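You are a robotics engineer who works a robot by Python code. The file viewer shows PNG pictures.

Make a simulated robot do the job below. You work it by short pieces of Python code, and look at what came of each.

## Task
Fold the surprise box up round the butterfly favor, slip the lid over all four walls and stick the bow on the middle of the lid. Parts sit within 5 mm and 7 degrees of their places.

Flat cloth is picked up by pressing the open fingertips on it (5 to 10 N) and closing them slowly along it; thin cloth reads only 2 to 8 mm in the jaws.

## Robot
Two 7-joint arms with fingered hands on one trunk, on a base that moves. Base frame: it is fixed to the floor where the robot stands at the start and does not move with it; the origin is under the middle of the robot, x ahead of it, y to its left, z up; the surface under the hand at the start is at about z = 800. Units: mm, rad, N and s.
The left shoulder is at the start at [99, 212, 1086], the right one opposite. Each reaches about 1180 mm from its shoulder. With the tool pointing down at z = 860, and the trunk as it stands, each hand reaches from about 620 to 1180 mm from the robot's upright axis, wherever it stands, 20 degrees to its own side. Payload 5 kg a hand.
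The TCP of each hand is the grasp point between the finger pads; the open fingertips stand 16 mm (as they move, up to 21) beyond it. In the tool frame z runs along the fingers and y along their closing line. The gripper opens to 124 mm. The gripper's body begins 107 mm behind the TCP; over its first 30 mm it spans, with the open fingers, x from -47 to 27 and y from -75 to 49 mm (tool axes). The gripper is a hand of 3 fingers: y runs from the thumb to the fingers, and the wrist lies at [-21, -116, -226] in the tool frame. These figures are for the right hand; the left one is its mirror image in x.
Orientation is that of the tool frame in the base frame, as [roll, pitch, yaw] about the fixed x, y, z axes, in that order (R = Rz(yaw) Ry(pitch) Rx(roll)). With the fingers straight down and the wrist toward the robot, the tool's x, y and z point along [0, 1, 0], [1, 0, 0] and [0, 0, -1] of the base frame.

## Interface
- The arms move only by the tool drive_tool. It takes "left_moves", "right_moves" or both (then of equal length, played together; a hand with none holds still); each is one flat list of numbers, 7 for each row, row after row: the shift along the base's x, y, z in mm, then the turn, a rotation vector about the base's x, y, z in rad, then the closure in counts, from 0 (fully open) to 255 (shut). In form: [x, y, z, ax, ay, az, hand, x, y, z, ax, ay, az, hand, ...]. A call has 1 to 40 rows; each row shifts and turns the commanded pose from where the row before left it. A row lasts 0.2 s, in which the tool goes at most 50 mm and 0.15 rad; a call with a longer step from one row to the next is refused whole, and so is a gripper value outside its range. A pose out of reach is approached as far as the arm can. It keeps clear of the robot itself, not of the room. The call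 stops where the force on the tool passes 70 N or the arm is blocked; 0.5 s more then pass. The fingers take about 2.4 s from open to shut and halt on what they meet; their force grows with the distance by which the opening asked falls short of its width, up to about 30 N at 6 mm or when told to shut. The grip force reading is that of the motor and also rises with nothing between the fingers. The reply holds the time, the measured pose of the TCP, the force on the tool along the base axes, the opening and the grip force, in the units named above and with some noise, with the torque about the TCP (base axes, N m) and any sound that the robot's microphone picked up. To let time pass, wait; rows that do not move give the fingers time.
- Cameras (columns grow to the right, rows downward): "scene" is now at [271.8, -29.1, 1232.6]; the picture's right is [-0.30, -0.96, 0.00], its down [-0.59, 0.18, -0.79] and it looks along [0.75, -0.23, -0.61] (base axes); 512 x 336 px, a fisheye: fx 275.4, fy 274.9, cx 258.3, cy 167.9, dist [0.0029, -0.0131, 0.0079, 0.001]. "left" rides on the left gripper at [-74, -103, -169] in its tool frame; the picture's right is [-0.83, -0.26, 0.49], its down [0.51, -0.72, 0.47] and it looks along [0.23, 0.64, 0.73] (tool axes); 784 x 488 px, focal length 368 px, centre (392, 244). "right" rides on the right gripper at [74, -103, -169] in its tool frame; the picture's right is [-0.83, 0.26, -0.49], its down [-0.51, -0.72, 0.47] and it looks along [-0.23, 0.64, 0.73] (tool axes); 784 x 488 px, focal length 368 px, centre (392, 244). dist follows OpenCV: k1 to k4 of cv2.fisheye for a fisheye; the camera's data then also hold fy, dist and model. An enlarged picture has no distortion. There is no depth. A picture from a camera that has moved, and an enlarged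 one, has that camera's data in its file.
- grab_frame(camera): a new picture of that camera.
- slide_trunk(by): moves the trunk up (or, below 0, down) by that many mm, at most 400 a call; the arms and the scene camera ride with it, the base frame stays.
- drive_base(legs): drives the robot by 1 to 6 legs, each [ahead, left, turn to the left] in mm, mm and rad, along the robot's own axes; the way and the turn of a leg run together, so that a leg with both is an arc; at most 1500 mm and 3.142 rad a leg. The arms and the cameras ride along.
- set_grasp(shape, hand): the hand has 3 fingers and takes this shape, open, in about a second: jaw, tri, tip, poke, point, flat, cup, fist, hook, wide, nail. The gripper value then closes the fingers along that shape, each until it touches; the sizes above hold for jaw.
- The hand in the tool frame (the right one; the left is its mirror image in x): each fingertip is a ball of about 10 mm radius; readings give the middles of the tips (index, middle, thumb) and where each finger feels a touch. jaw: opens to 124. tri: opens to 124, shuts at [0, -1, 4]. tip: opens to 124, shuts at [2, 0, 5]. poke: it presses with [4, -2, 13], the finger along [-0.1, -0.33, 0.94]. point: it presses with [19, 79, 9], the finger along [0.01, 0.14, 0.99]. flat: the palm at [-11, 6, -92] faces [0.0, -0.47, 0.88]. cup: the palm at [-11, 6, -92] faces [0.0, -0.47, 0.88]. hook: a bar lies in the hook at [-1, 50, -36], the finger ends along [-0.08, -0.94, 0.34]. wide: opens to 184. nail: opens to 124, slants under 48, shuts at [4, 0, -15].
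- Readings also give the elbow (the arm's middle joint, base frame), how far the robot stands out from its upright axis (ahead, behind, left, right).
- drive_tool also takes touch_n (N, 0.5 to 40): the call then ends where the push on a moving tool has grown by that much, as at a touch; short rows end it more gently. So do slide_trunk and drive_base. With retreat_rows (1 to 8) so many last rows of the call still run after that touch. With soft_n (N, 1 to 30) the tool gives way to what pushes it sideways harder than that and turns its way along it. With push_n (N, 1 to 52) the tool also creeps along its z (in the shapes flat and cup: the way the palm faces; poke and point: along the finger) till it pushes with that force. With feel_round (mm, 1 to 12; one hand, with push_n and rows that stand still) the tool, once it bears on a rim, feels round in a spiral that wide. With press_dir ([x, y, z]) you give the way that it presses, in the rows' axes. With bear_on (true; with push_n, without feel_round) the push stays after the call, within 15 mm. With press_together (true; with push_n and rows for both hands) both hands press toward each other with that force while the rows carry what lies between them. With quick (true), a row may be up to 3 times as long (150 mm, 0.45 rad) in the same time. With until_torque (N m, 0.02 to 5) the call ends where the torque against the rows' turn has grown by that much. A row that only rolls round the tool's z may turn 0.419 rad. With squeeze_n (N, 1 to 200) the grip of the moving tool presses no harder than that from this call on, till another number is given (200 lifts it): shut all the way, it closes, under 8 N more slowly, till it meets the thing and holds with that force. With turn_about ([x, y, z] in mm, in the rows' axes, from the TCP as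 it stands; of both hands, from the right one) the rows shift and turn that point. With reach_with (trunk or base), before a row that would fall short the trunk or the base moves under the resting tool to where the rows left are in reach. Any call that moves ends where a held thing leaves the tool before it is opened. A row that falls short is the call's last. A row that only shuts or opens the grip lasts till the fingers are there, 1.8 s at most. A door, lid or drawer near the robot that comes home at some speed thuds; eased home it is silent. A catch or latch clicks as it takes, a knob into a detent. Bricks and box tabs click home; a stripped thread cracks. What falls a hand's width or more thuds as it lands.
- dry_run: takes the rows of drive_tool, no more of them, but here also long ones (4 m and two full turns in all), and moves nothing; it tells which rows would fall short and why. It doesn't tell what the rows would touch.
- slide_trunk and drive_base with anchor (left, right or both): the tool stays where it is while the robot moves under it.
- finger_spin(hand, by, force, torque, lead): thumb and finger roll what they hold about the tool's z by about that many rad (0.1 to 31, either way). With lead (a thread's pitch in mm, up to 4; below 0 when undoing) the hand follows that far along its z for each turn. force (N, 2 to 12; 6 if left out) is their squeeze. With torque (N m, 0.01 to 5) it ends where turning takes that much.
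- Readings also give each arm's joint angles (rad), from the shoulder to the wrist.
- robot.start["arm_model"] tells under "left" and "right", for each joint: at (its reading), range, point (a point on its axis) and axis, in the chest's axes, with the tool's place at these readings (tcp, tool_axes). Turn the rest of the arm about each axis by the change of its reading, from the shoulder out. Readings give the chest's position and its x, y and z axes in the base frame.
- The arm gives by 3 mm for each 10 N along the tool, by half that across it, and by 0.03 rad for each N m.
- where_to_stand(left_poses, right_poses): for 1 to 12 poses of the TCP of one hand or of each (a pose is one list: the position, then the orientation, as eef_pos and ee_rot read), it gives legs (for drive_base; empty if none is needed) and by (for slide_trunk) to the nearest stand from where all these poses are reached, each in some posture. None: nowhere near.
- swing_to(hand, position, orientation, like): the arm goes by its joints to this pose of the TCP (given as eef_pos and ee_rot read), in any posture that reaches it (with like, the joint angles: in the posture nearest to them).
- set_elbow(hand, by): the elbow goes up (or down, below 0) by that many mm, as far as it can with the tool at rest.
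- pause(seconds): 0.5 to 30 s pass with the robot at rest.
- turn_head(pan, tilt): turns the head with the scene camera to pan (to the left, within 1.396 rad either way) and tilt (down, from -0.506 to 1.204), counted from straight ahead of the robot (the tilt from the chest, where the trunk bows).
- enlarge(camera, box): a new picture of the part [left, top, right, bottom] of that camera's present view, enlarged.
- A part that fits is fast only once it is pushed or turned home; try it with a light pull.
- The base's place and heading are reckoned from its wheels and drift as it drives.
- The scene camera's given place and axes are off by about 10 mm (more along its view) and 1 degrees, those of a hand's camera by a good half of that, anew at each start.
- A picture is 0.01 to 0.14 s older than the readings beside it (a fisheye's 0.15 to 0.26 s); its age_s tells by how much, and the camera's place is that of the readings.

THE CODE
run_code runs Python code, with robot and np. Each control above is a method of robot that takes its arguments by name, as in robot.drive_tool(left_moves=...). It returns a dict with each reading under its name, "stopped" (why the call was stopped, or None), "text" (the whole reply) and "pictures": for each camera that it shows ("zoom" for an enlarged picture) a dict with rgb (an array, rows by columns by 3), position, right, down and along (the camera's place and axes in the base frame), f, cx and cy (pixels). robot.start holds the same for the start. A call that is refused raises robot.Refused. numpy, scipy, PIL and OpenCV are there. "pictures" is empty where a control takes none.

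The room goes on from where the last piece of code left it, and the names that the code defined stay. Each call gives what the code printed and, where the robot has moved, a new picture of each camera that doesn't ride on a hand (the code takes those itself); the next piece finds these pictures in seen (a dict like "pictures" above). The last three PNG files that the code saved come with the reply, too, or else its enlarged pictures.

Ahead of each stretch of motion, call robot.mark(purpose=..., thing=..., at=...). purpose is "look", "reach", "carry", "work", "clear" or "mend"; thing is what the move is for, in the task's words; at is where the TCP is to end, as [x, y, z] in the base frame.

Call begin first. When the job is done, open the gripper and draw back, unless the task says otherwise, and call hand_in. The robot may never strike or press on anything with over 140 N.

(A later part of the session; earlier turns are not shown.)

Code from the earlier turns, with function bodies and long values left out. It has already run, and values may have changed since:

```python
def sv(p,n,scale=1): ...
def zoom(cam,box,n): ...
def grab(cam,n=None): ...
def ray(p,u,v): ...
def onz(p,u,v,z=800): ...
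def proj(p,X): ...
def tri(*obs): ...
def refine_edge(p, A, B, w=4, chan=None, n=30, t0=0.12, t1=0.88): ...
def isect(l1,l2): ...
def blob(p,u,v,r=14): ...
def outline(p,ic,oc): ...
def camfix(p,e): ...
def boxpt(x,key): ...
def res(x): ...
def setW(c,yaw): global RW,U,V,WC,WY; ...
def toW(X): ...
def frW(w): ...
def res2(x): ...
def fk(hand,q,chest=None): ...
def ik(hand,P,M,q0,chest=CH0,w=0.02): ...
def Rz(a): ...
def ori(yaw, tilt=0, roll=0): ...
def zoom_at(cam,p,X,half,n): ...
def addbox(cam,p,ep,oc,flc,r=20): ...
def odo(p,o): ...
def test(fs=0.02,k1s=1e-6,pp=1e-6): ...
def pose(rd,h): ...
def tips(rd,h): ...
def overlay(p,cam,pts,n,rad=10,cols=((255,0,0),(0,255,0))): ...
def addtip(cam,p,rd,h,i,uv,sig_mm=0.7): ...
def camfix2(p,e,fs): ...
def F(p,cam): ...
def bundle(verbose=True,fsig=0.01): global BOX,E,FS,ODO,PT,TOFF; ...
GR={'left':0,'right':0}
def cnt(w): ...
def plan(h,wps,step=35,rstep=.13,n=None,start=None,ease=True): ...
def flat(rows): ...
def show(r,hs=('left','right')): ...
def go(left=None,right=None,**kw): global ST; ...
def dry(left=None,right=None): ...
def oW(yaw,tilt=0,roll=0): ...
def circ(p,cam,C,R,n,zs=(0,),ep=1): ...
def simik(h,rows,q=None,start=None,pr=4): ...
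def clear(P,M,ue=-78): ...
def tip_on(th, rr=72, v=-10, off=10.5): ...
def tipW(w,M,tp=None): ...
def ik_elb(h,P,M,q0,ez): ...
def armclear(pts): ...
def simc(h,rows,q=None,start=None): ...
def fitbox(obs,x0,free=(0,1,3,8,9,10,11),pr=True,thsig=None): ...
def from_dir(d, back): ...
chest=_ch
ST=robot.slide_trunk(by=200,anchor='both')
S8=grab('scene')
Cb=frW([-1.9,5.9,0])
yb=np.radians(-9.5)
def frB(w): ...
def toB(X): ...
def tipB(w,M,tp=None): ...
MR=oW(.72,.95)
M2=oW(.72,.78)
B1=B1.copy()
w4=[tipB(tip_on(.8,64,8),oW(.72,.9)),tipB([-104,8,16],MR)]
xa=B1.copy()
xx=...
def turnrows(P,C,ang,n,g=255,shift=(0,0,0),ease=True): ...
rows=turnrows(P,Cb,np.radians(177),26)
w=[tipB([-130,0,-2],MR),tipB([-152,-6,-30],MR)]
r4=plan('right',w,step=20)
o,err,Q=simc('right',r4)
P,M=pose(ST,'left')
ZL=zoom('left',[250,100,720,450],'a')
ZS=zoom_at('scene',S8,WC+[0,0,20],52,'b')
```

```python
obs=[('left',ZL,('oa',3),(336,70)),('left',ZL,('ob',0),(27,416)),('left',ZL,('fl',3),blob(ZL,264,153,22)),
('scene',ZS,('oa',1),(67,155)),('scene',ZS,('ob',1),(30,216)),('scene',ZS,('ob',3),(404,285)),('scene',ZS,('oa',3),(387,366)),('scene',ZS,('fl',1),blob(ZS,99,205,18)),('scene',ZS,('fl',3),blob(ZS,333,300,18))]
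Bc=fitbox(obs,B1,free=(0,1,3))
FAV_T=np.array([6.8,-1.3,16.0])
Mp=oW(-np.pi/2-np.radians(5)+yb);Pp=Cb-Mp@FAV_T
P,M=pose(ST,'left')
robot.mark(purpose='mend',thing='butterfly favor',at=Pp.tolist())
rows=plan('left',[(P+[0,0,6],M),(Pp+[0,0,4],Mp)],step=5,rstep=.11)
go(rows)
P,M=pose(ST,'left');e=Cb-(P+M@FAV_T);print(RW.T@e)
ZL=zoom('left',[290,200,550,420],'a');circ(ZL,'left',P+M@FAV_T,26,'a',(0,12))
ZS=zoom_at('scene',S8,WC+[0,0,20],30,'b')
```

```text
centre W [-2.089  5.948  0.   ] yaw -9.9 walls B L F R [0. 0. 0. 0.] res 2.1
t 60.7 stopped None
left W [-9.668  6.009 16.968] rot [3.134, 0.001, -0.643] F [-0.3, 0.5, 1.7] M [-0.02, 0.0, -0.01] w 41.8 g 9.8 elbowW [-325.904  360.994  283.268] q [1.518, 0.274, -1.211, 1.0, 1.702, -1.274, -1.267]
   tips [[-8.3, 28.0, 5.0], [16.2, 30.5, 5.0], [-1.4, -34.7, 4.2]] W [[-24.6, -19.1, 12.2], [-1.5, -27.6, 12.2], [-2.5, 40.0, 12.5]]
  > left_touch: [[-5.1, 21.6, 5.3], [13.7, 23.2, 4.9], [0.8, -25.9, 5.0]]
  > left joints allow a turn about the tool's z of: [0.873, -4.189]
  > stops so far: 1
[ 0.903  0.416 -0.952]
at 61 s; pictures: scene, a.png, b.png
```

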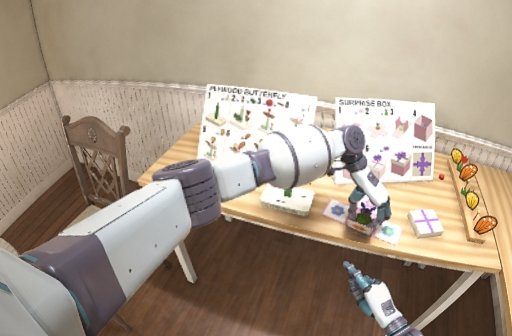

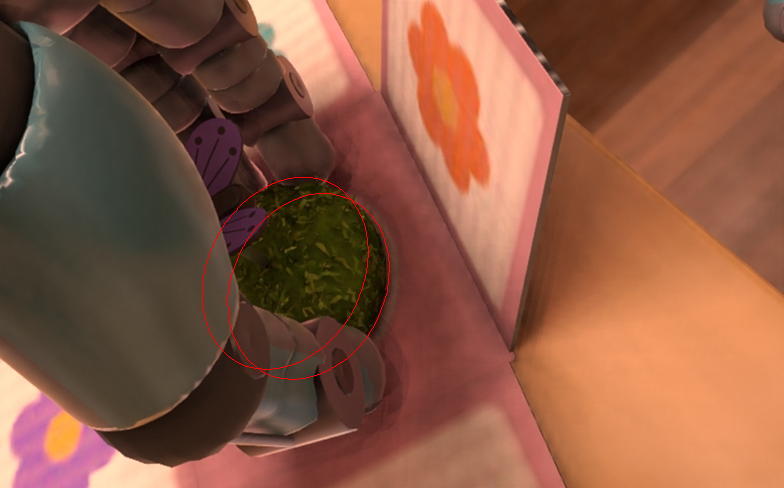

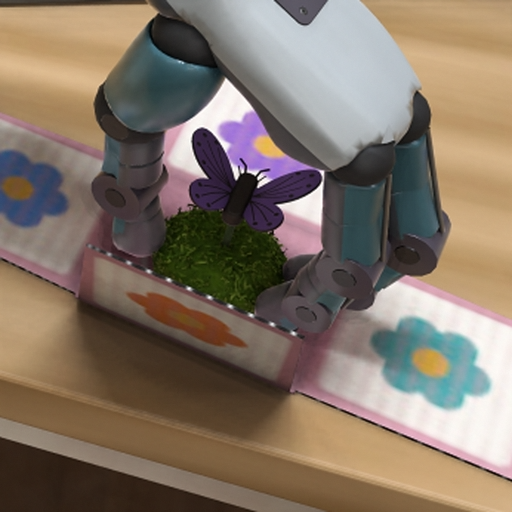

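```python
P,M=pose(ST,'left')
Mq=oW(-np.pi/2+yb,tilt=0.012)
robot.mark(purpose='reach',thing='surprise box',at=frB([-4,0,15]).tolist())
go(np.array([[0,0,0,0,0,0,cnt(60)]]))
GR['left']=cnt(60)
rows=plan('left',[(frB([-4,0,21]),Mq,cnt(120))],n=6)
go(rows)
ZL=zoom('left',[290,200,550,420],'a');ZS=zoom_at('scene',S8,WC+[0,0,20],40,'b')
```

```text
t 62.3 stopped None
left W [-10.145   6.894  15.168] rot [-3.141, 0.002, -0.645] F [0.0, 0.4, 0.8] M [0.0, -0.01, -0.01] w 60.8 g 0.1 elbowW [-325.904  360.994  283.268] q [1.518, 0.272, -1.215, 0.998, 1.7, -1.276, -1.265]
   tips [[-7.6, 39.8, 4.6], [16.0, 39.8, 5.0], [0.2, -42.1, 2.9]] W [[-27.4, -29.8, 10.6], [-4.5, -35.6, 10.1], [0.5, 47.6, 12.3]]
  > left_touch: [-, [11.1, 38.2, 16.3], -]
  > left joints allow a turn about the tool's z of: [0.873, -4.189]
  > stops so far: 1
t 64.0 stopped None
left W [-4.045  4.993 19.668] rot [3.131, -0.001, -0.56] F [0.3, 0.2, -1.1] M [0.01, 0.01, 0.0] w 101.1 g 0.0 elbowW [-324.957  372.763  283.268] q [1.52, 0.295, -1.225, 1.035, 1.698, -1.216, -1.182]
   tips [[-7.2, 60.1, 5.1], [15.8, 60.2, 5.3], [0.0, -61.7, 4.1]] W [[-21.0, -53.2, 15.2], [1.6, -57.0, 15.0], [6.1, 65.8, 14.9]]
  > left joints allow a turn about the tool's z of: [0.873, -4.189]
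  > stops so far: 1
at 64 s; pictures: scene, a.png, b.png
```

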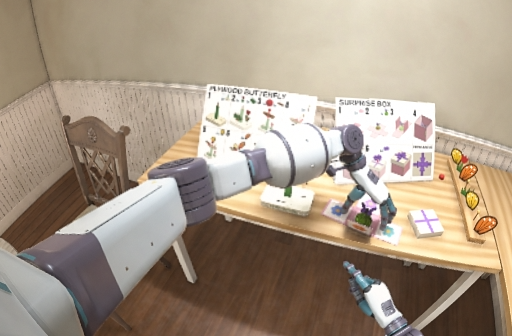

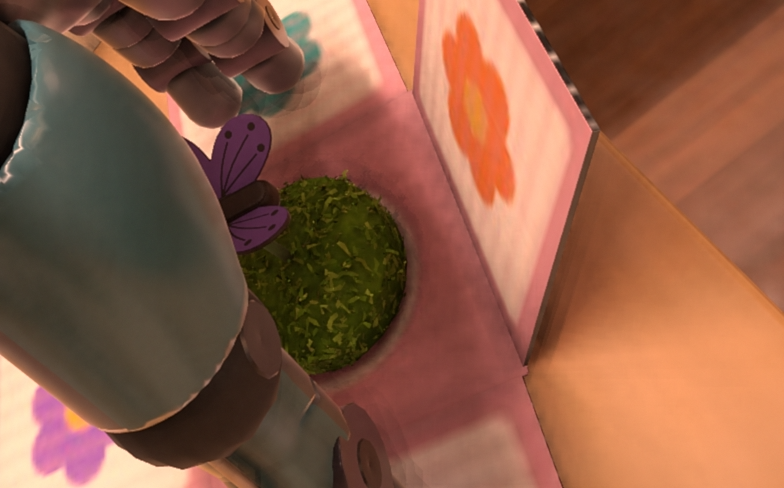

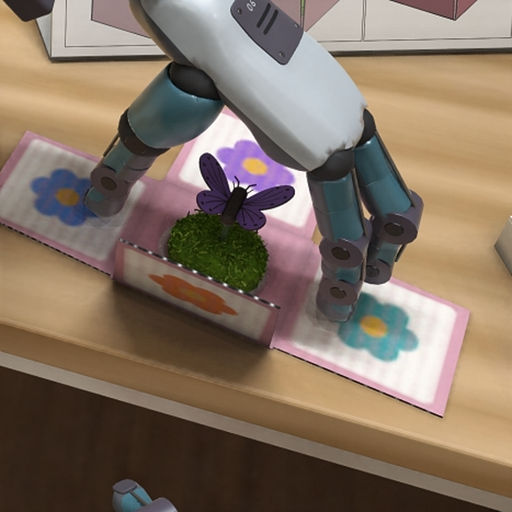

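```python
g=round(cnt(120))
go(np.array([[0,0,0,0,0,0,g]]))
robot.mark(purpose='work',thing='surprise box',at=frB([-4,0,14]).tolist())
go(np.array([[0,0,-1.5,0,0,0,g]]*2+[[0,0,0,0,0,0,g]]*3),push_n=7,bear_on=True)
P,M=pose(ST,'left')
go(turnrows(P,Cb,np.radians(30),5,g=g),push_n=7,bear_on=True)
ZL=zoom('left',[250,100,720,450],'a');ZS=zoom_at('scene',S8,WC+[0,0,20],56,'b')
```

```text
t 64.6 stopped None
left W [-4.122  5.178 19.568] rot [3.131, -0.001, -0.56] F [0.5, -0.8, 0.6] M [-0.03, -0.01, -0.01] w 115.4 g 0.0 elbowW [-324.957  372.763  283.268] q [1.52, 0.297, -1.225, 1.035, 1.698, -1.216, -1.183]
   tips [[-9.1, 69.3, 4.4], [16.7, 68.8, 4.4], [0.0, -70.5, 3.2]] W [[-24.5, -61.7, 15.9], [1.0, -65.5, 15.9], [7.5, 74.7, 15.6]]
  > left joints allow a turn about the tool's z of: [0.873, -4.189]
  > stops so far: 1
t 66.1 stopped None
left W [-4.853  5.632 11.668] rot [3.119, -0.005, -0.559] F [1.1, 0.5, 6.7] M [-0.35, 0.12, 0.05] w 113.9 g 0.1 elbowW [-325.511  371.233  281.668] q [1.508, 0.291, -1.216, 1.019, 1.702, -1.21, -1.204]
   tips [[-9.1, 69.3, 4.4], [16.2, 70.0, 4.1], [-0.1, -71.2, 2.1]] W [[-25.2, -61.3, 8.8], [-0.3, -66.2, 9.2], [6.7, 75.8, 8.0]]
  > left_touch: [-, [11.0, 72.2, 15.4], [0.3, -71.4, 11.7]]
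  > left joints allow a turn about the tool's z of: [0.873, -4.014]
  > stops so far: 1
t 67.9 stopped None
left W [-5.476  2.447 11.768] rot [3.119, -0.001, -0.042] F [-1.5, -0.9, 5.0] M [-0.36, -0.01, -0.2] w 111.3 g 0.1 elbowW [-353.808  424.334  272.768] q [1.464, 0.41, -1.253, 1.288, 1.405, -0.925, -0.506]
   tips [[-9.1, 69.3, 4.4], [15.5, 71.0, 4.3], [-0.4, -71.3, 1.9]] W [[10.0, -65.8, 8.9], [33.6, -58.9, 9.1], [-30.5, 69.2, 8.3]]
  > left_touch: [-, [10.4, 74.3, 15.2], [-0.5, -71.1, 10.9]]
  > left joints allow a turn about the tool's z of: [1.396, -3.491]
  > stops so far: 1
at 68 s; pictures: scene, a.png, b.png
```

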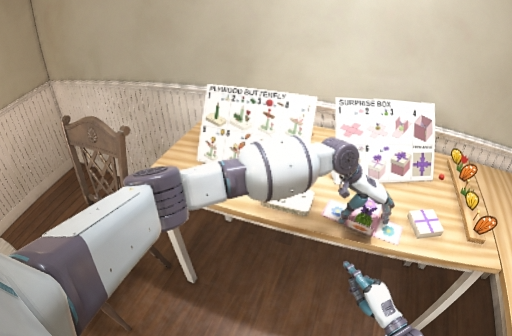

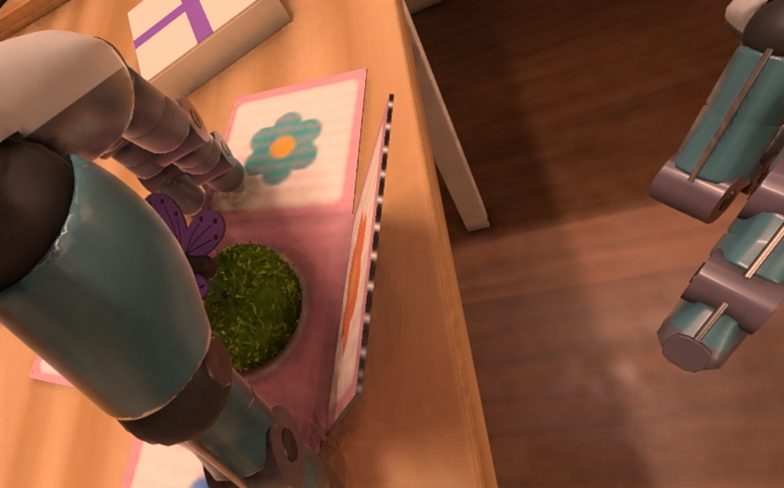

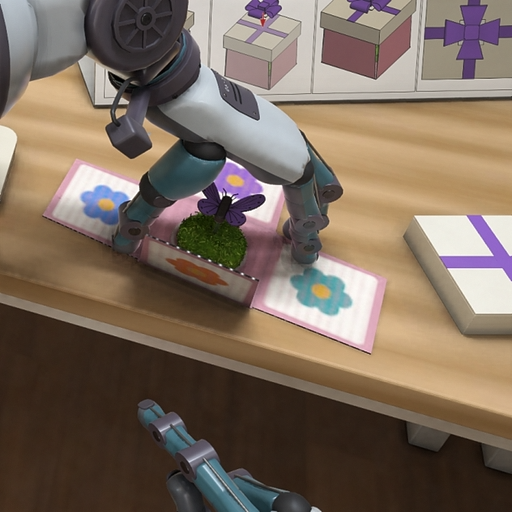

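```python
g=GR['left']
def pinch_pose(psi,th,s,C=None,lat=0):
    # left hand pinches the wall whose outward heading is psi (W); th wall angle; s along the wall
    C=Cb if C is None else C
    M=oW(psi,-(np.pi/2-th));o=Rz(WY+psi)@np.array([1.,0,0])
    P=C+o*(43+s*np.cos(th))+np.array([0,0,s*np.sin(th)])-M@np.array([2+lat,0,4.5])
    return P,M
q=np.array(ST['left_joint angles'])
for th in (60,75):
    qq=q.copy()
    for psi in (-110,-150,-190,-215,-190,-150,-100,-50,-10,40,80):
        P,M=pinch_pose(np.radians(psi),np.radians(th),62)
        qq,e,a=ik('left',P,M,qq,chest());print(th,psi,qq,round(e,1),round(a,2),toW(fk('left',qq,chest())[2][3]).round())
Zb1=zoom('left',[290,200,440,330],'a');Zb2=zoom('scene',[350,192,386,228],'b')
```

```text
60 -110 [ 1.701  0.066 -1.476  1.038  1.398 -1.426 -0.956] 0.0 0.0 [-289.  260.  353.]
60 -150 [ 1.704  0.201 -1.525  1.308  1.44  -1.486 -1.51 ] 0.0 0.0 [-293.  325.  354.]
60 -190 [ 1.733  0.337 -1.581  1.472  1.453 -1.528 -2.169] 0.0 0.0 [-302.  389.  368.]
60 -215 [ 1.76   0.4   -1.618  1.496  1.441 -1.534 -2.638] 0.0 0.0 [-308.  418.  381.]
60 -190 [ 1.734  0.337 -1.583  1.472  1.454 -1.527 -2.169] 0.0 0.0 [-302.  389.  368.]
60 -150 [ 1.706  0.201 -1.528  1.308  1.442 -1.484 -1.51 ] 0.0 0.0 [-293.  325.  354.]
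60 -100 [ 1.709  0.037 -1.475  0.962  1.394 -1.405 -0.828] 0.0 0.0 [-289.  246.  356.]
60 -50 [ 1.734 -0.055 -1.447  0.629  1.342 -1.336 -0.186] 0.0 0.0 [-290.  202.  370.]
60 -10 [ 1.737  0.02  -1.443  0.643  1.276 -1.344  0.463] 0.0 0.0 [-286.  238.  371.]
60 40 [ 1.694  0.246 -1.41   0.985  1.173 -1.479  1.442] 0.0 0.0 [-296.  346.  354.]
60 80 [ 1.622  0.379 -1.344  1.267  1.137 -1.635  2.253] 0.0 0.0 [-319.  409.  329.]
75 -110 [ 1.64   0.162 -1.335  1.057  1.536 -1.374 -1.091] 0.0 0.0 [-298.  307.  330.]
75 -150 [ 1.654  0.173 -1.378  1.099  1.609 -1.6   -1.711] 0.0 0.0 [-297.  312.  335.]
75 -190 [ 1.699  0.207 -1.474  1.162  1.58  -1.771 -2.341] 0.0 0.0 [-293.  328.  353.]
75 -215 [ 1.74   0.23  -1.551  1.198  1.51  -1.814 -2.761] 0.0 0.0 [-291.  339.  370.]
75 -190 [ 1.703  0.207 -1.482  1.162  1.588 -1.766 -2.341] 0.0 0.0 [-293.  328.  355.]
75 -150 [ 1.663  0.175 -1.394  1.099  1.624 -1.59  -1.712] 0.0 0.0 [-296.  313.  339.]
75 -100 [ 1.641  0.164 -1.335  1.053  1.503 -1.319 -0.928] 0.0 0.0 [-298.  308.  331.]
75 -50 [ 1.631  0.192 -1.316  1.074  1.198 -1.183 -0.029] 0.0 0.0 [-301.  321.  327.]
75 -10 [ 1.615  0.225 -1.303  1.13   0.927 -1.287  0.722] 0.0 0.0 [-305.  337.  321.]
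75 40 [ 1.57   0.245 -1.245  1.204  0.742 -1.626  1.565] 0.0 0.0 [-313.  347.  304.]
75 80 [ 1.497  0.217 -1.127  1.234  0.708 -1.938  2.2  ] 0.0 0.0 [-324.  336.  275.]
at 68 s; pictures: a.png, b.png
```

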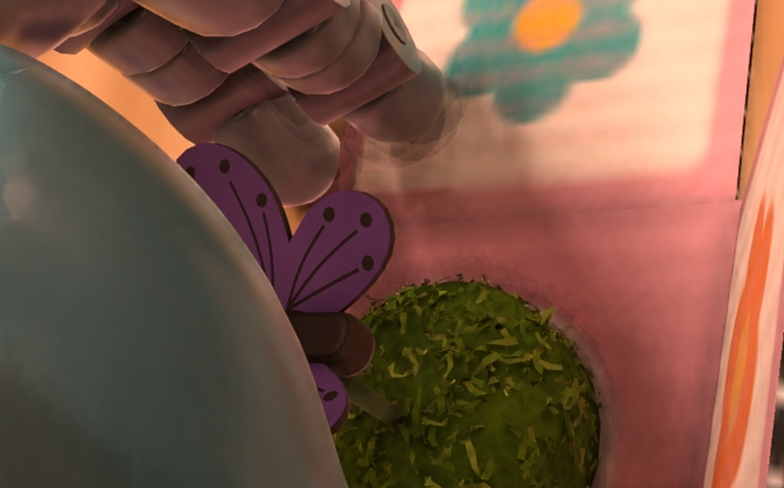

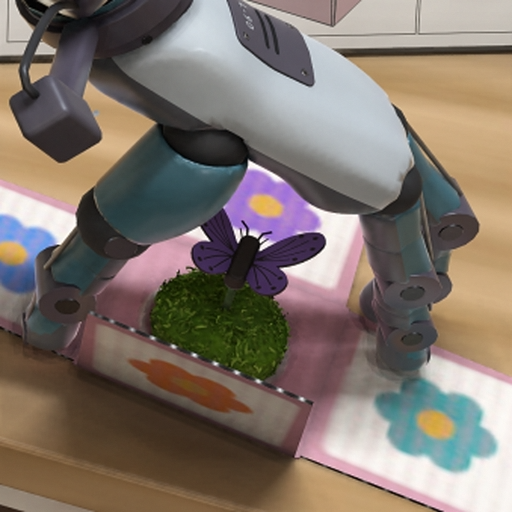

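```python
obs=[('left',ZL,('oa',3),(367,68)),('left',ZL,('ob',3),(236,99)),('left',ZL,('ob',0),(30,378)),('left',ZL,('fl',3),blob(ZL,283,146,22)),
('scene',ZS,('oa',1),(76,159)),('scene',ZS,('ob',1),(42,216)),('scene',ZS,('ob',3),(386,279)),('scene',ZS,('oa',3),(371,352)),('scene',ZS,('fl',1),blob(ZS,106,205,18)),('scene',ZS,('fl',3),blob(ZS,320,291,18))]
Bc=fitbox(obs,B1,free=(0,1,3));Cb=Bc[:3].copy();yb=Bc[3]-WY
a,b=F(Zb1,'left'),F(Zb2,'scene')
for n,p,q_ in(('hind',(388,215),(286,289)),('fore',(205,144),(323,238)),('tail',(365,345),(236,285)),('stem',(399,419),(228,304))):
    X,e=tri((a,*p),(b,*q_));print(n,toB(X),e)
```

```text
centre W [-1.232  6.059  0.   ] yaw -9.7 walls B L F R [0. 0. 0. 0.] res 2.7
hind [-17.93  -19.144  54.541] [2.4, 2.4]
fore [  7.427 -25.616  64.979] [1.4, 1.4]
tail [-17.228  -2.256  48.639] [0.5, 0.5]
stem [-6.002 -1.086 24.963] [1.3, 1.3]
at 68 s; pictures: none, as the robot has not moved
```

```python
P,M=pose(ST,'left');g=GR['left']
Mq=oW(-np.pi/2+yb,tilt=-0.005)
robot.mark(purpose='mend',thing='surprise box',at=frB([8,0,13]).tolist())
go(plan('left',[(P+[0,0,8],M),(frB([8,0,20]),Mq),(frB([8,0,16]),Mq)],step=6,rstep=.13))
go(np.array([[0,0,-1,0,0,0,g]]*2+[[0,0,0,0,0,0,g]]*2),push_n=6,bear_on=True)
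w3=[tipB([-122,8,5],MR),tipB(tip_on(.85,64,13),oW(.72,.9)),tipB(tip_on(1.2,63,13),oW(.72,.86)),tipB(tip_on(1.56,63,13),M2),tipB(tip_on(1.9,64,13),oW(.72,.7))]
r3=np.vstack([plan('right',w3[:2],step=25,ease=False),plan('right',w3[2:],step=12,start=w3[1])]);o,err,Q=simc('right',r3);print(o,err,[clear(*w) for w in w3]);assert min(o)>20 and err<1
robot.mark(purpose='work',thing='surprise box front wall',at=w3[-1][0].tolist())
go(right=r3)
ZLa=zoom('left',[250,100,720,450],'a');ZS=zoom_at('scene',S8,WC+[0,0,30],45,'b')
```

```text
t 69.9 stopped None
left W [ 8.116  5.185 15.068] rot [-3.133, -0.002, -0.561] F [0.0, -0.5, 2.9] M [-0.19, 0.07, 0.0] w 116.9 g 0.1 elbowW [-323.366  356.202  285.668] q [1.518, 0.257, -1.196, 0.963, 1.662, -1.244, -1.21]
   tips [[-9.1, 69.3, 4.4], [15.5, 70.0, 4.9], [-0.3, -70.9, 3.7]] W [[-12.3, -61.6, 10.1], [11.8, -66.4, 9.6], [19.6, 75.2, 12.0]]
  > left_touch: [-, [10.7, 72.9, 15.9], -]
  > left joints allow a turn about the tool's z of: [0.698, -3.84]
  > stops so far: 1
t 70.9 stopped None
left W [ 8.301  5.262 14.268] rot [-3.141, -0.003, -0.56] F [-0.1, -0.6, 5.8] M [-0.39, 0.16, 0.0] w 116.0 g 0.0 elbowW [-323.82   352.871  282.968] q [1.515, 0.255, -1.192, 0.96, 1.665, -1.243, -1.216]
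   tips [[-9.1, 69.3, 4.4], [15.5, 70.1, 4.0], [-0.3, -70.9, 3.7]] W [[-12.1, -61.6, 9.8], [12.1, -66.4, 10.3], [19.7, 75.2, 10.6]]
  > left_touch: [-, [12.6, 73.2, 15.1], -]
  > left joints allow a turn about the tool's z of: [0.698, -3.84]
  > stops so far: 1
[49, 52, 55, 61, 63, 68, 75, 85, 97, 111, 119] 0.0 [(49, 0), (34, 4), (28, 5), (29, 5), (29, 8)]
t 74.3 stopped None
right W [-64.77  -29.188  14.068] rot [2.445, 0.005, 1.889] F [-0.9, 0.1, 0.9] M [-0.01, 0.01, 0.05] w 0.0 g 0.0 elbowW [-562.477 -479.74   183.768] q [0.93, 0.803, -0.965, 1.754, -2.676, 0.127, -2.721]
   tips [[18.4, 77.0, 0.8], [-13.9, -8.9, -70.6], [23.0, 36.4, -32.8]] W [[-31.9, 23.9, 62.8], [-95.3, -73.6, 62.6], [-74.8, -7.1, 62.5]]
  > left_touch: [-, [11.9, 71.7, 14.9], -]
  > right joints allow a turn about the tool's z of: [0.698, -1.396]
  > stops so far: 1
at 74 s; pictures: scene, a.png, b.png
```

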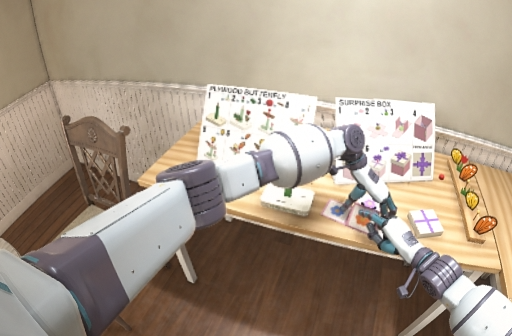

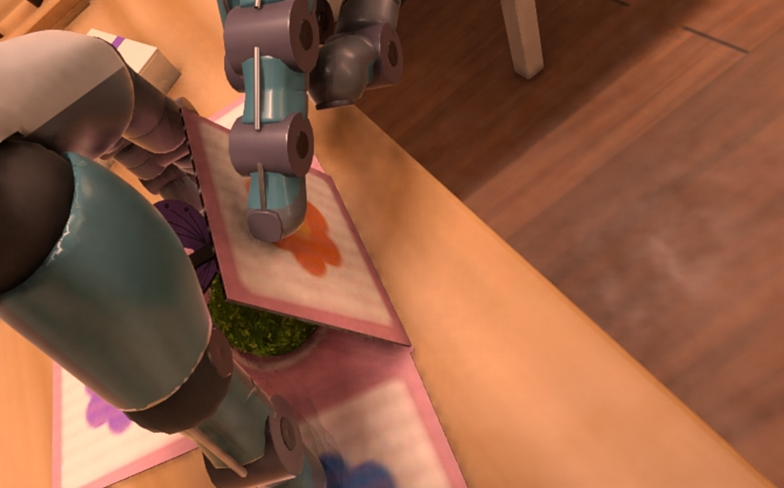

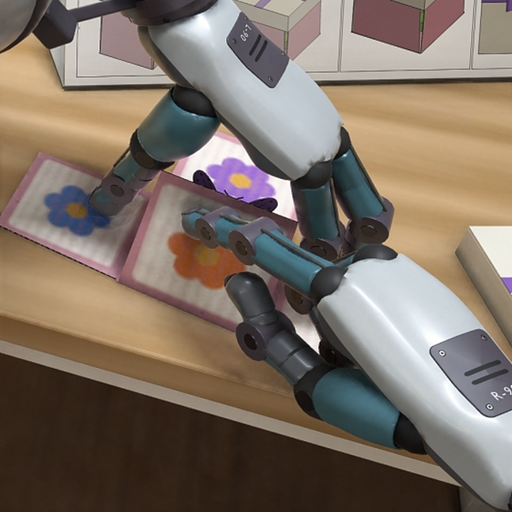

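```python
Bc[5]=88.5;xa=Bc.copy();xa[10]=1.8
fitbox([('left',ZLa,('oa',2),(227,298)),('left',ZLa,('ob',2),(183,109)),('scene',ZS,('oa',2),(164,171))],xa,free=(10,),thsig=100)
ST=robot.pause(seconds=3);show(ST)
w4=[tipB(tip_on(1.5,64,13),M2),tipB(tip_on(1.0,66,10),oW(.72,.86)),tipB([-125,4,8],MR),tipB([-152,-6,-30],MR)]
r4=plan('right',w4,step=24);o,err,Q=simc('right',r4);print(o,err);assert min(o)>20 and err<1
robot.mark(purpose='clear',thing='surprise box front wall',at=w4[-1][0].tolist())
go(right=r4)
ZL=zoom('left',[250,100,720,450],'a');ZS=zoom_at('scene',S8,WC+[0,0,30],45,'b')
```

```text
centre W [-1.232  6.059  0.   ] yaw -9.7 walls B L F R [  0.      0.    102.273   0.   ] res 19.8
t 77.3 stopped None
left W [ 8.193  5.    14.568] rot [3.141, -0.005, -0.558] F [0.5, 0.3, 6.6] M [-0.45, 0.17, -0.01] w 116.7 g 0.1 elbowW [-322.527  356.009  282.268] q [1.513, 0.257, -1.187, 0.962, 1.663, -1.243, -1.216]
   tips [[-9.1, 69.3, 4.4], [15.7, 69.7, 4.8], [-0.3, -70.9, 3.7]] W [[-12.0, -61.9, 10.2], [12.4, -66.3, 9.9], [19.4, 75.0, 10.8]]
right W [-64.77  -29.188  14.168] rot [2.445, 0.005, 1.889] F [-0.9, -0.6, 0.4] M [0.0, -0.01, 0.0] w 0.0 g 0.0 elbowW [-562.477 -479.74   183.768] q [0.93, 0.803, -0.965, 1.754, -2.676, 0.127, -2.721]
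   tips [[18.4, 77.0, 0.8], [-13.9, -8.9, -70.6], [23.0, 36.4, -32.8]] W [[-31.9, 23.9, 62.9], [-95.3, -73.6, 62.7], [-74.8, -7.1, 62.6]]
  > left_touch: [-, [12.1, 71.2, 15.7], -]
  > stops so far: 1
[102, 81, 66, 58, 53, 50, 48, 48] 0.0
t 79.4 stopped None
right W [-172.854  -20.16   -94.332] rot [2.189, -0.006, 1.901] F [-0.3, 0.2, -0.1] M [-0.04, 0.0, -0.03] w 0.0 g 0.1 elbowW [-690.006 -436.78    93.768] q [0.504, 0.67, -0.744, 1.651, -2.833, -0.323, -2.878]
   tips [[18.4, 77.0, 0.8], [-13.9, -8.9, -70.6], [23.0, 36.4, -32.8]] W [[-150.9, 23.4, -31.9], [-210.4, -72.3, -60.8], [-192.1, -6.9, -45.5]]
  > left_touch: [-, [12.4, 73.2, 16.7], -]
  > right joints allow a turn about the tool's z of: [0.873, -0.349]
  > stops so far: 1
at 79 s; pictures: scene, a.png, b.png
```

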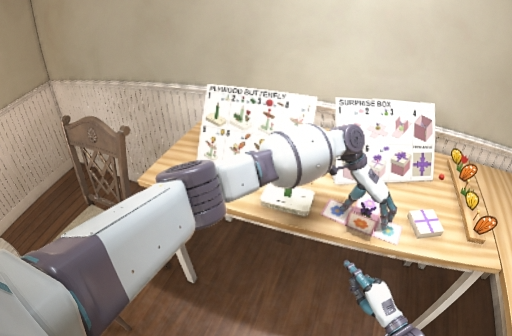

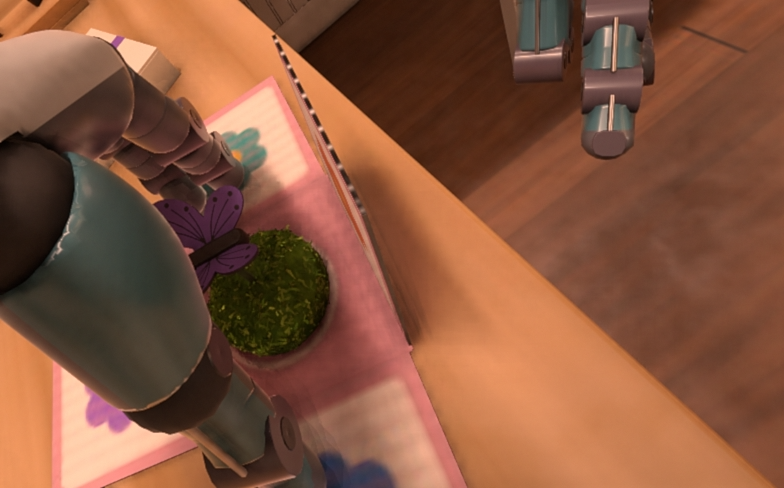

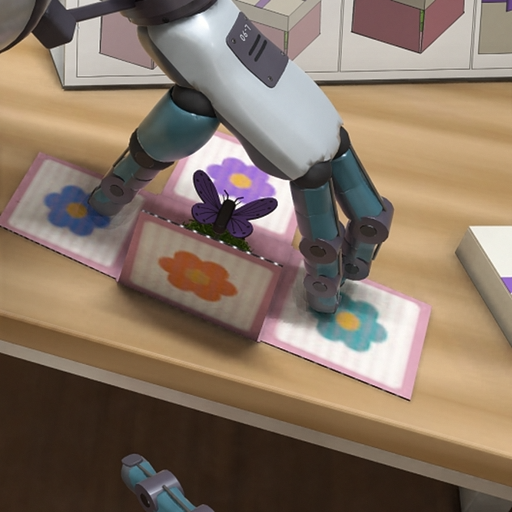

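```python
for nm,o in(('held',[('left',ZLa,(227,298),(183,109)),('scene',ZS,(164,171),None)]),('rest',[('left',ZL,(361,207),(274,36)),('scene',ZS,(143,211),(283,266))])):
    A=tri(*[(F(p,c),*a) for c,p,a,b in o]);print(nm,'a',toB(A[0]),A[1],np.degrees(np.arctan2(toB(A[0])[2],-toB(A[0])[0]-42.6)))
    if o[1][3]:
        A=tri(*[(F(p,c),*b) for c,p,a,b in o]);print(nm,'b',toB(A[0]),A[1],np.degrees(np.arctan2(toB(A[0])[2],-toB(A[0])[0]-42.6)))
print('base corners',toB(onz(F(ZL,'left'),411,348,WC[2])),toB(onz(F(ZL,'left'),330,175,WC[2])),toB(onz(F(ZS,'scene'),118,281,WC[2])),toB(onz(F(ZS,'scene'),258,340,WC[2])))
obs=[('left',ZL,('oa',3),(272,76)),('left',ZL,('oa',0),(54,362)),
('scene',ZS,('oa',1),(41,152)),('scene',ZS,('ob',3),(432,304)),('scene',ZS,('oa',3),(410,400)),('scene',ZS,('fl',0),blob(ZS,240,181,14)),('scene',ZS,('fl',3),blob(ZS,347,320,18))]
Bd=fitbox(obs[2:],B1,free=(0,1,3))
print(toB(onz(F(ZL,'left'),272,76,WC[2])))
```

```text
held a [-20.794  40.595  82.739] [0.7, 0.7] 104.76502903970307
rest a [-61.928  40.388  85.97 ] [0.7, 0.7] 77.3291610514232
rest b [-61.006 -38.486  83.586] [0.6, 0.6] 77.5812815251153
base corners [-45.398  44.046   0.   ] [-46.408 -43.163   0.   ] [-43.893  45.543   0.   ] [-43.835 -42.033   0.   ]
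centre W [0.31  7.523 0.   ] yaw -10.1 walls B L F R [0. 0. 0. 0.] res 1.2
[ -41.325 -128.289    0.   ]
at 79 s; pictures: none, as the robot has not moved
```

```python
Cb=frB([0.3,0.8,0]);
P,M=pose(ST,'left')
thF=np.radians(77.4);psiF=yb-np.pi
Pk,Mk=pinch_pose(psiF,thF,71,lat=0)
wps=[(frB([6,0,60]),oW(-np.pi/2+yb-.1),cnt(112)),(frB([-12,0,112]),oW(-np.pi/2+yb-.65,-.08),cnt(85)),(Pk-Mk[:,2]*38,Mk,cnt(46)),(Pk,Mk,cnt(40))]
rows=plan('left',wps,step=26,rstep=.13);simik('left',rows);dry(rows)
```

```text
3 [ 1.618  0.218 -1.195  0.934  1.725 -1.485 -1.427] 0.0 0.0 elb [-303.  335.  326.] wr [ 68.  94. 318.]
7 [ 1.684  0.163 -1.265  0.917  1.717 -1.722 -1.802] 0.0 0.0 elb [-291.  308.  352.] wr [ 65.  45. 348.]
11 [ 1.697  0.201 -1.351  1.111  1.654 -1.838 -2.122] 0.0 0.0 elb [-292.  326.  356.] wr [ 15.   6. 354.]
15 [ 1.685  0.185 -1.422  1.116  1.572 -1.836 -2.355] 0.0 0.0 elb [-293.  317.  348.] wr [  0. -13. 319.]
every row is in reach
left fingertips at the last pose, as now bent (base frame): [[624.0, -132.0, 852.0], [611.0, -153.0, 851.0], [735.0, -212.0, 886.0]]
at 79 s; pictures: scene
```

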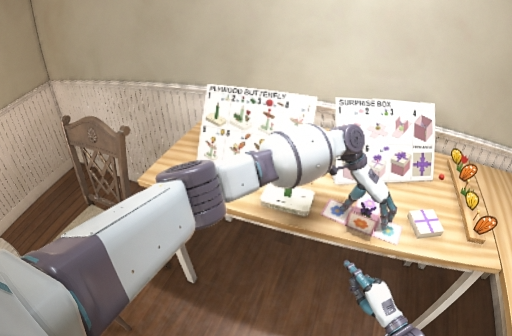

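```python
robot.mark(purpose='reach',thing='surprise box front wall',at=Pk.tolist())
rows=plan('left',[wps[0],wps[1],(Pk-Mk[:,2]*36,Mk,cnt(36))],step=26,rstep=.13)
go(rows)
ZS=zoom_at('scene',S8,WC+[0,0,50],50,'b');L6=grab('left')
```

```text
t 82.9 stopped None
left W [-67.598  20.766 105.468] rot [-2.909, -0.003, -2.135] F [0.3, -0.1, 0.2] M [-0.03, 0.05, 0.0] w 38.1 g 4.8 elbowW [-290.513  335.331  370.768] q [1.735, 0.222, -1.452, 1.194, 1.634, -1.827, -2.309]
   tips [[-9.1, 27.8, 5.4], [15.3, 28.7, 4.7], [-0.1, -27.9, 3.5]] W [[-91.5, 34.1, 93.8], [-96.6, 10.2, 94.3], [-40.0, 16.2, 108.5]]
  > left joints allow a turn about the tool's z of: [0.873, -4.189]
  > stops so far: 1
at 83 s; pictures: scene, b.png, left.png
```

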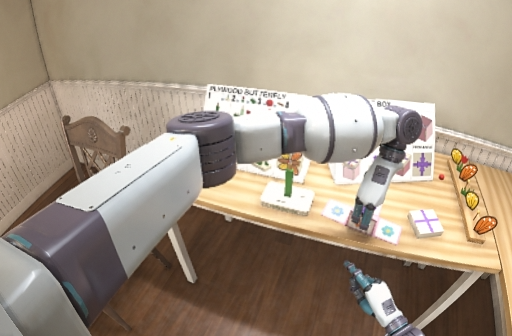

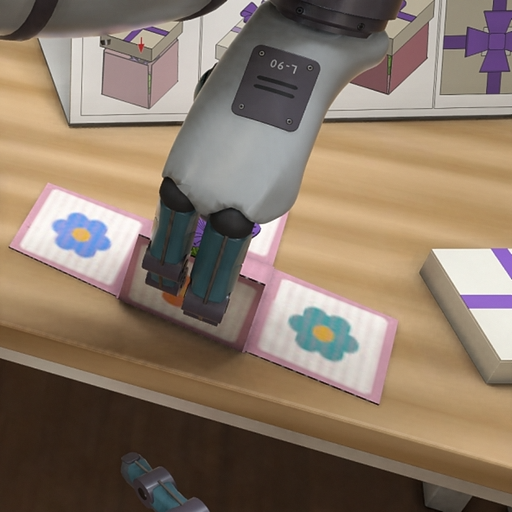

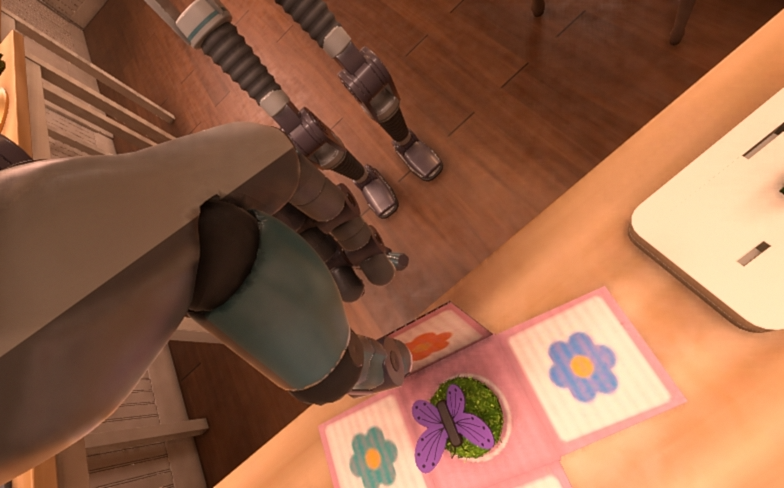

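```python
ZL=zoom('left',[310,270,700,488],'a')
rows=plan('left',[(Pk,Mk,cnt(16))],step=10,n=5)
go(rows)
go(np.array([[0,0,0,0,0,0,255]]*2),squeeze_n=8)
ZLb=zoom('left',[290,230,720,488],'b');ZS=zoom_at('scene',S8,WC+[0,0,30],50,'c')
```

```text
t 84.4 stopped None
left W [-57.791  19.327  73.168] rot [-2.914, 0.003, -2.132] F [-0.6, 0.8, 0.1] M [0.01, 0.02, 0.02] w 19.4 g 0.0 elbowW [-287.937  318.746  368.868] q [1.733, 0.19, -1.513, 1.121, 1.641, -1.78, -2.353]
   tips [[-8.0, 17.3, 4.0], [16.5, 18.4, 3.9], [0.6, -17.6, 2.8]] W [[-72.2, 29.9, 65.4], [-77.3, 5.9, 65.2], [-40.4, 15.8, 74.4]]
  > left joints allow a turn about the tool's z of: [0.873, -4.887]
  > stops so far: 1
t 85.8 stopped None
left W [-57.737  19.458  73.068] rot [-2.914, 0.003, -2.132] F [0.2, -0.4, -0.5] M [0.01, 0.04, 0.01] w 0.0 g 8.1 elbowW [-287.937  318.746  368.868] q [1.731, 0.192, -1.513, 1.121, 1.642, -1.78, -2.353]
   tips [[-9.1, 7.5, 5.0], [15.4, 8.0, 4.9], [0.4, -11.6, 3.2]] W [[-62.3, 29.5, 66.5], [-66.9, 5.4, 66.4], [-45.9, 17.1, 72.6]]
  > left_touch: [[-8.5, -0.3, 5.0], [15.7, 0.3, 4.5], [-0.5, -2.1, 2.5]]
  > left joints allow a turn about the tool's z of: [0.873, -4.887]
  > stops so far: 1
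at 86 s; pictures: scene, a.png, b.png, c.png
```

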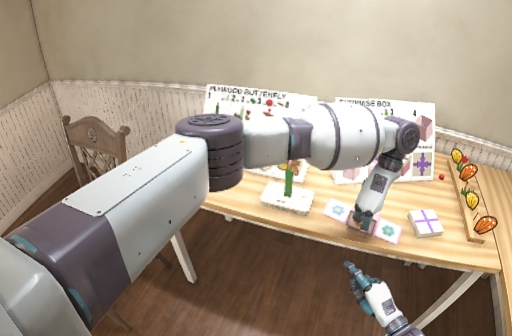

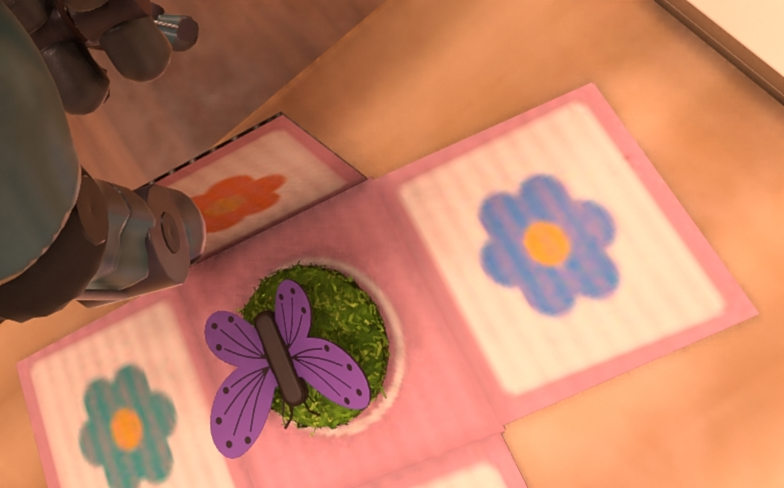

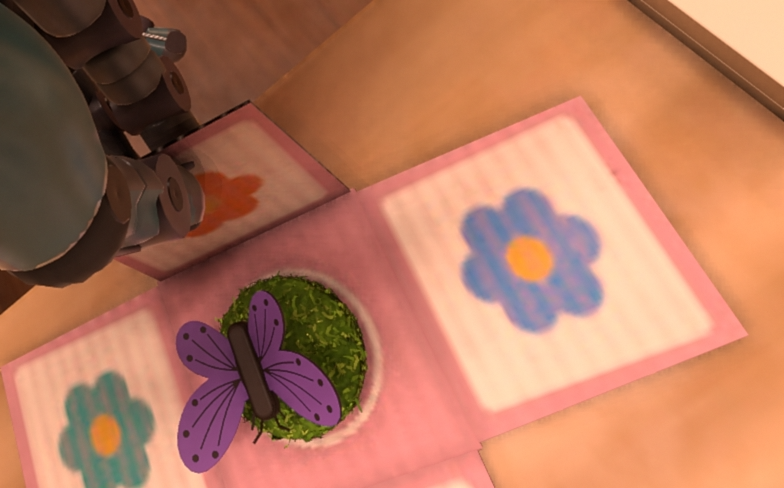

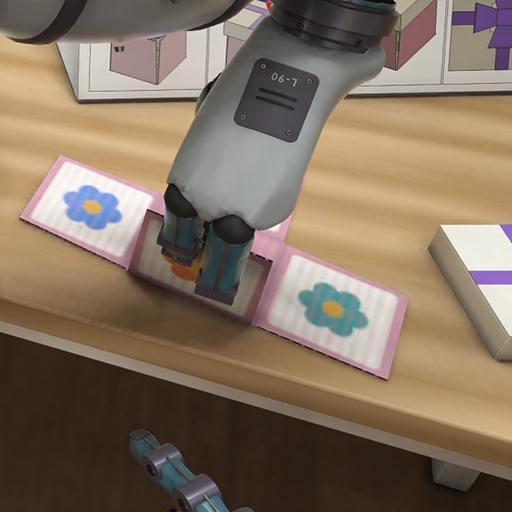

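```python
obs=[('left',ZLb,('oa',1),(748,336)),('left',ZLb,('ob',1),(582,96)),('left',ZLb,('fl',1),blob(ZLb,528,258,36)),('left',ZLb,('fl',3),blob(ZLb,105,435,32))]
obs2=[('scene',ZS,('oa',1),(60,155)),('scene',ZS,('ob',1),(20,219)),('scene',ZS,('ob',3),(409,298)),('scene',ZS,('oa',3),(388,379)),('scene',ZS,('fl',1),blob(ZS,93,207,18)),('scene',ZS,('fl',3),blob(ZS,333,310,18))]
Ba=fitbox(obs,B1,free=(0,1,3));Bb=fitbox(obs2,B1,free=(0,1,3));Bc=fitbox(obs+obs2,B1,free=(0,1,3));Cb=Bc[:3].copy();yb=Bc[3]-WY
P,M=pose(ST,'left');CT=M.T@(Cb-P);print(CT)
robot.mark(purpose='work',thing='surprise box',at=(Cb+Rz(np.pi)@(P-Cb)*[1,1,0]+[0,0,P[2]-Cb[2]]).tolist())
rows=np.vstack([[[0,0,2.5,0,0,0,255]],turnrows(P,Cb,np.radians(40),7)])
go(rows)
ZLc=zoom('left',[290,230,720,488],'a');ZS=zoom_at('scene',S8,WC+[0,0,30],50,'b')
```

```text
centre W [5.12  6.674 0.   ] yaw -10.9 walls B L F R [0. 0. 0. 0.] res 3.9
centre W [2.817 6.677 0.   ] yaw -11.1 walls B L F R [0. 0. 0. 0.] res 1.7
centre W [4.161 6.823 0.   ] yaw -11.3 walls B L F R [0. 0. 0. 0.] res 5.5
[  2.422 -45.022  85.423]
t 87.9 stopped None
left W [-52.162 -23.827  75.568] rot [-2.923, 0.005, -1.433] F [0.7, 0.5, -0.1] M [0.01, 0.03, -0.04] w 0.0 g 8.1 elbowW [-294.537  306.247  350.168] q [1.686, 0.164, -1.408, 1.056, 1.689, -1.6, -1.73]
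   tips [[-8.5, 5.9, 4.8], [16.2, 6.2, 5.1], [0.4, -11.6, 3.2]] W [[-60.6, -18.9, 69.6], [-48.2, -40.3, 69.2], [-41.6, -18.1, 75.0]]
  > left_touch: [[-7.8, -1.6, 4.7], [16.2, -0.8, 4.5], [-1.0, -2.6, 3.5]]
  > left joints allow a turn about the tool's z of: [1.396, -3.316]
  > stops so far: 1
at 88 s; pictures: scene, a.png, b.png
```

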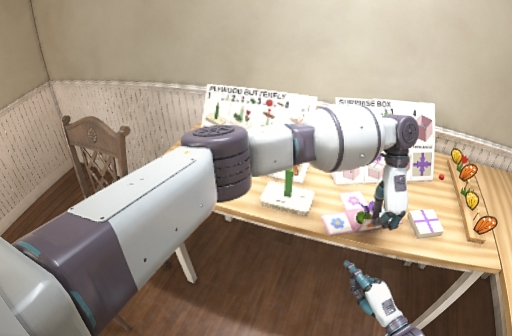

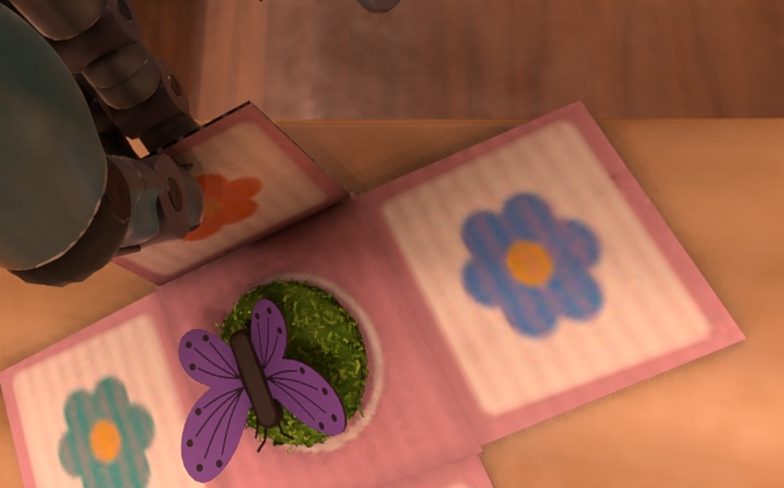

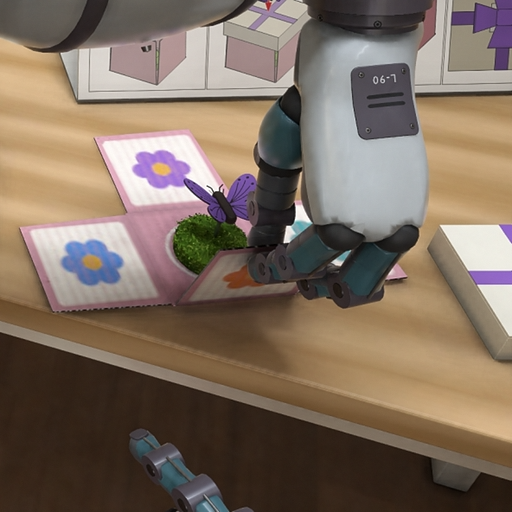

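```python
P,M=pose(ST,'left');C=P+M@CT
sh=RW@np.r_[np.array([-4,6])-toW(C)[:2],0]
rows=turnrows(P,C,np.radians(150),21,shift=sh);simik('left',rows,pr=7)
d=robot.dry_run(left_moves=flat(rows))['text'];print(d);assert 'every row' in d
go(rows)
L7=grab('left')
ZLc=zoom('left',[290,230,720,488],'a');ZS=zoom_at('scene',S8,WC+[0,0,30],56,'b')
```

```text
6 [ 1.669  0.179 -1.37   1.054  1.588 -1.291 -0.956] 0.0 0.0 elb [-294.  314.  344.] wr [ 21.   4. 321.]
13 [ 1.687  0.23  -1.418  1.118  1.27  -1.098  0.042] 0.0 0.0 elb [-295.  338.  351.] wr [ 12.  21. 321.]
20 [ 1.692  0.272 -1.444  1.203  0.946 -1.269  1.   ] 0.0 0.0 elb [-298.  358.  353.] wr [ -6.  27. 321.]
every row is in reach
left fingertips at the last pose, as now bent (base frame): [[780.0, -244.0, 872.0], [790.0, -222.0, 872.0], [768.0, -230.0, 878.0]]
t 92.5 stopped None
left W [58.632  3.805 75.468] rot [-2.924, 0.009, 1.187] F [-0.6, -0.2, 0.0] M [0.04, -0.06, 0.02] w 0.0 g 8.2 elbowW [-292.919  358.27   364.768] q [1.724, 0.274, -1.501, 1.201, 0.984, -1.237, 1.023]
   tips [[-8.5, 5.9, 4.8], [14.9, 8.3, 4.1], [1.8, -10.5, 2.7]] W [[63.4, -4.7, 69.6], [65.7, 18.7, 69.5], [47.8, 5.5, 75.1]]
  > left_touch: [[-7.5, -1.0, 4.9], [16.7, -0.8, 4.5], [-0.6, -3.7, 3.7]]
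  > left joints allow a turn about the tool's z of: [1.571, -1.396]
  > stops so far: 1
at 92 s; pictures: scene, left.png, a.png, b.png
```

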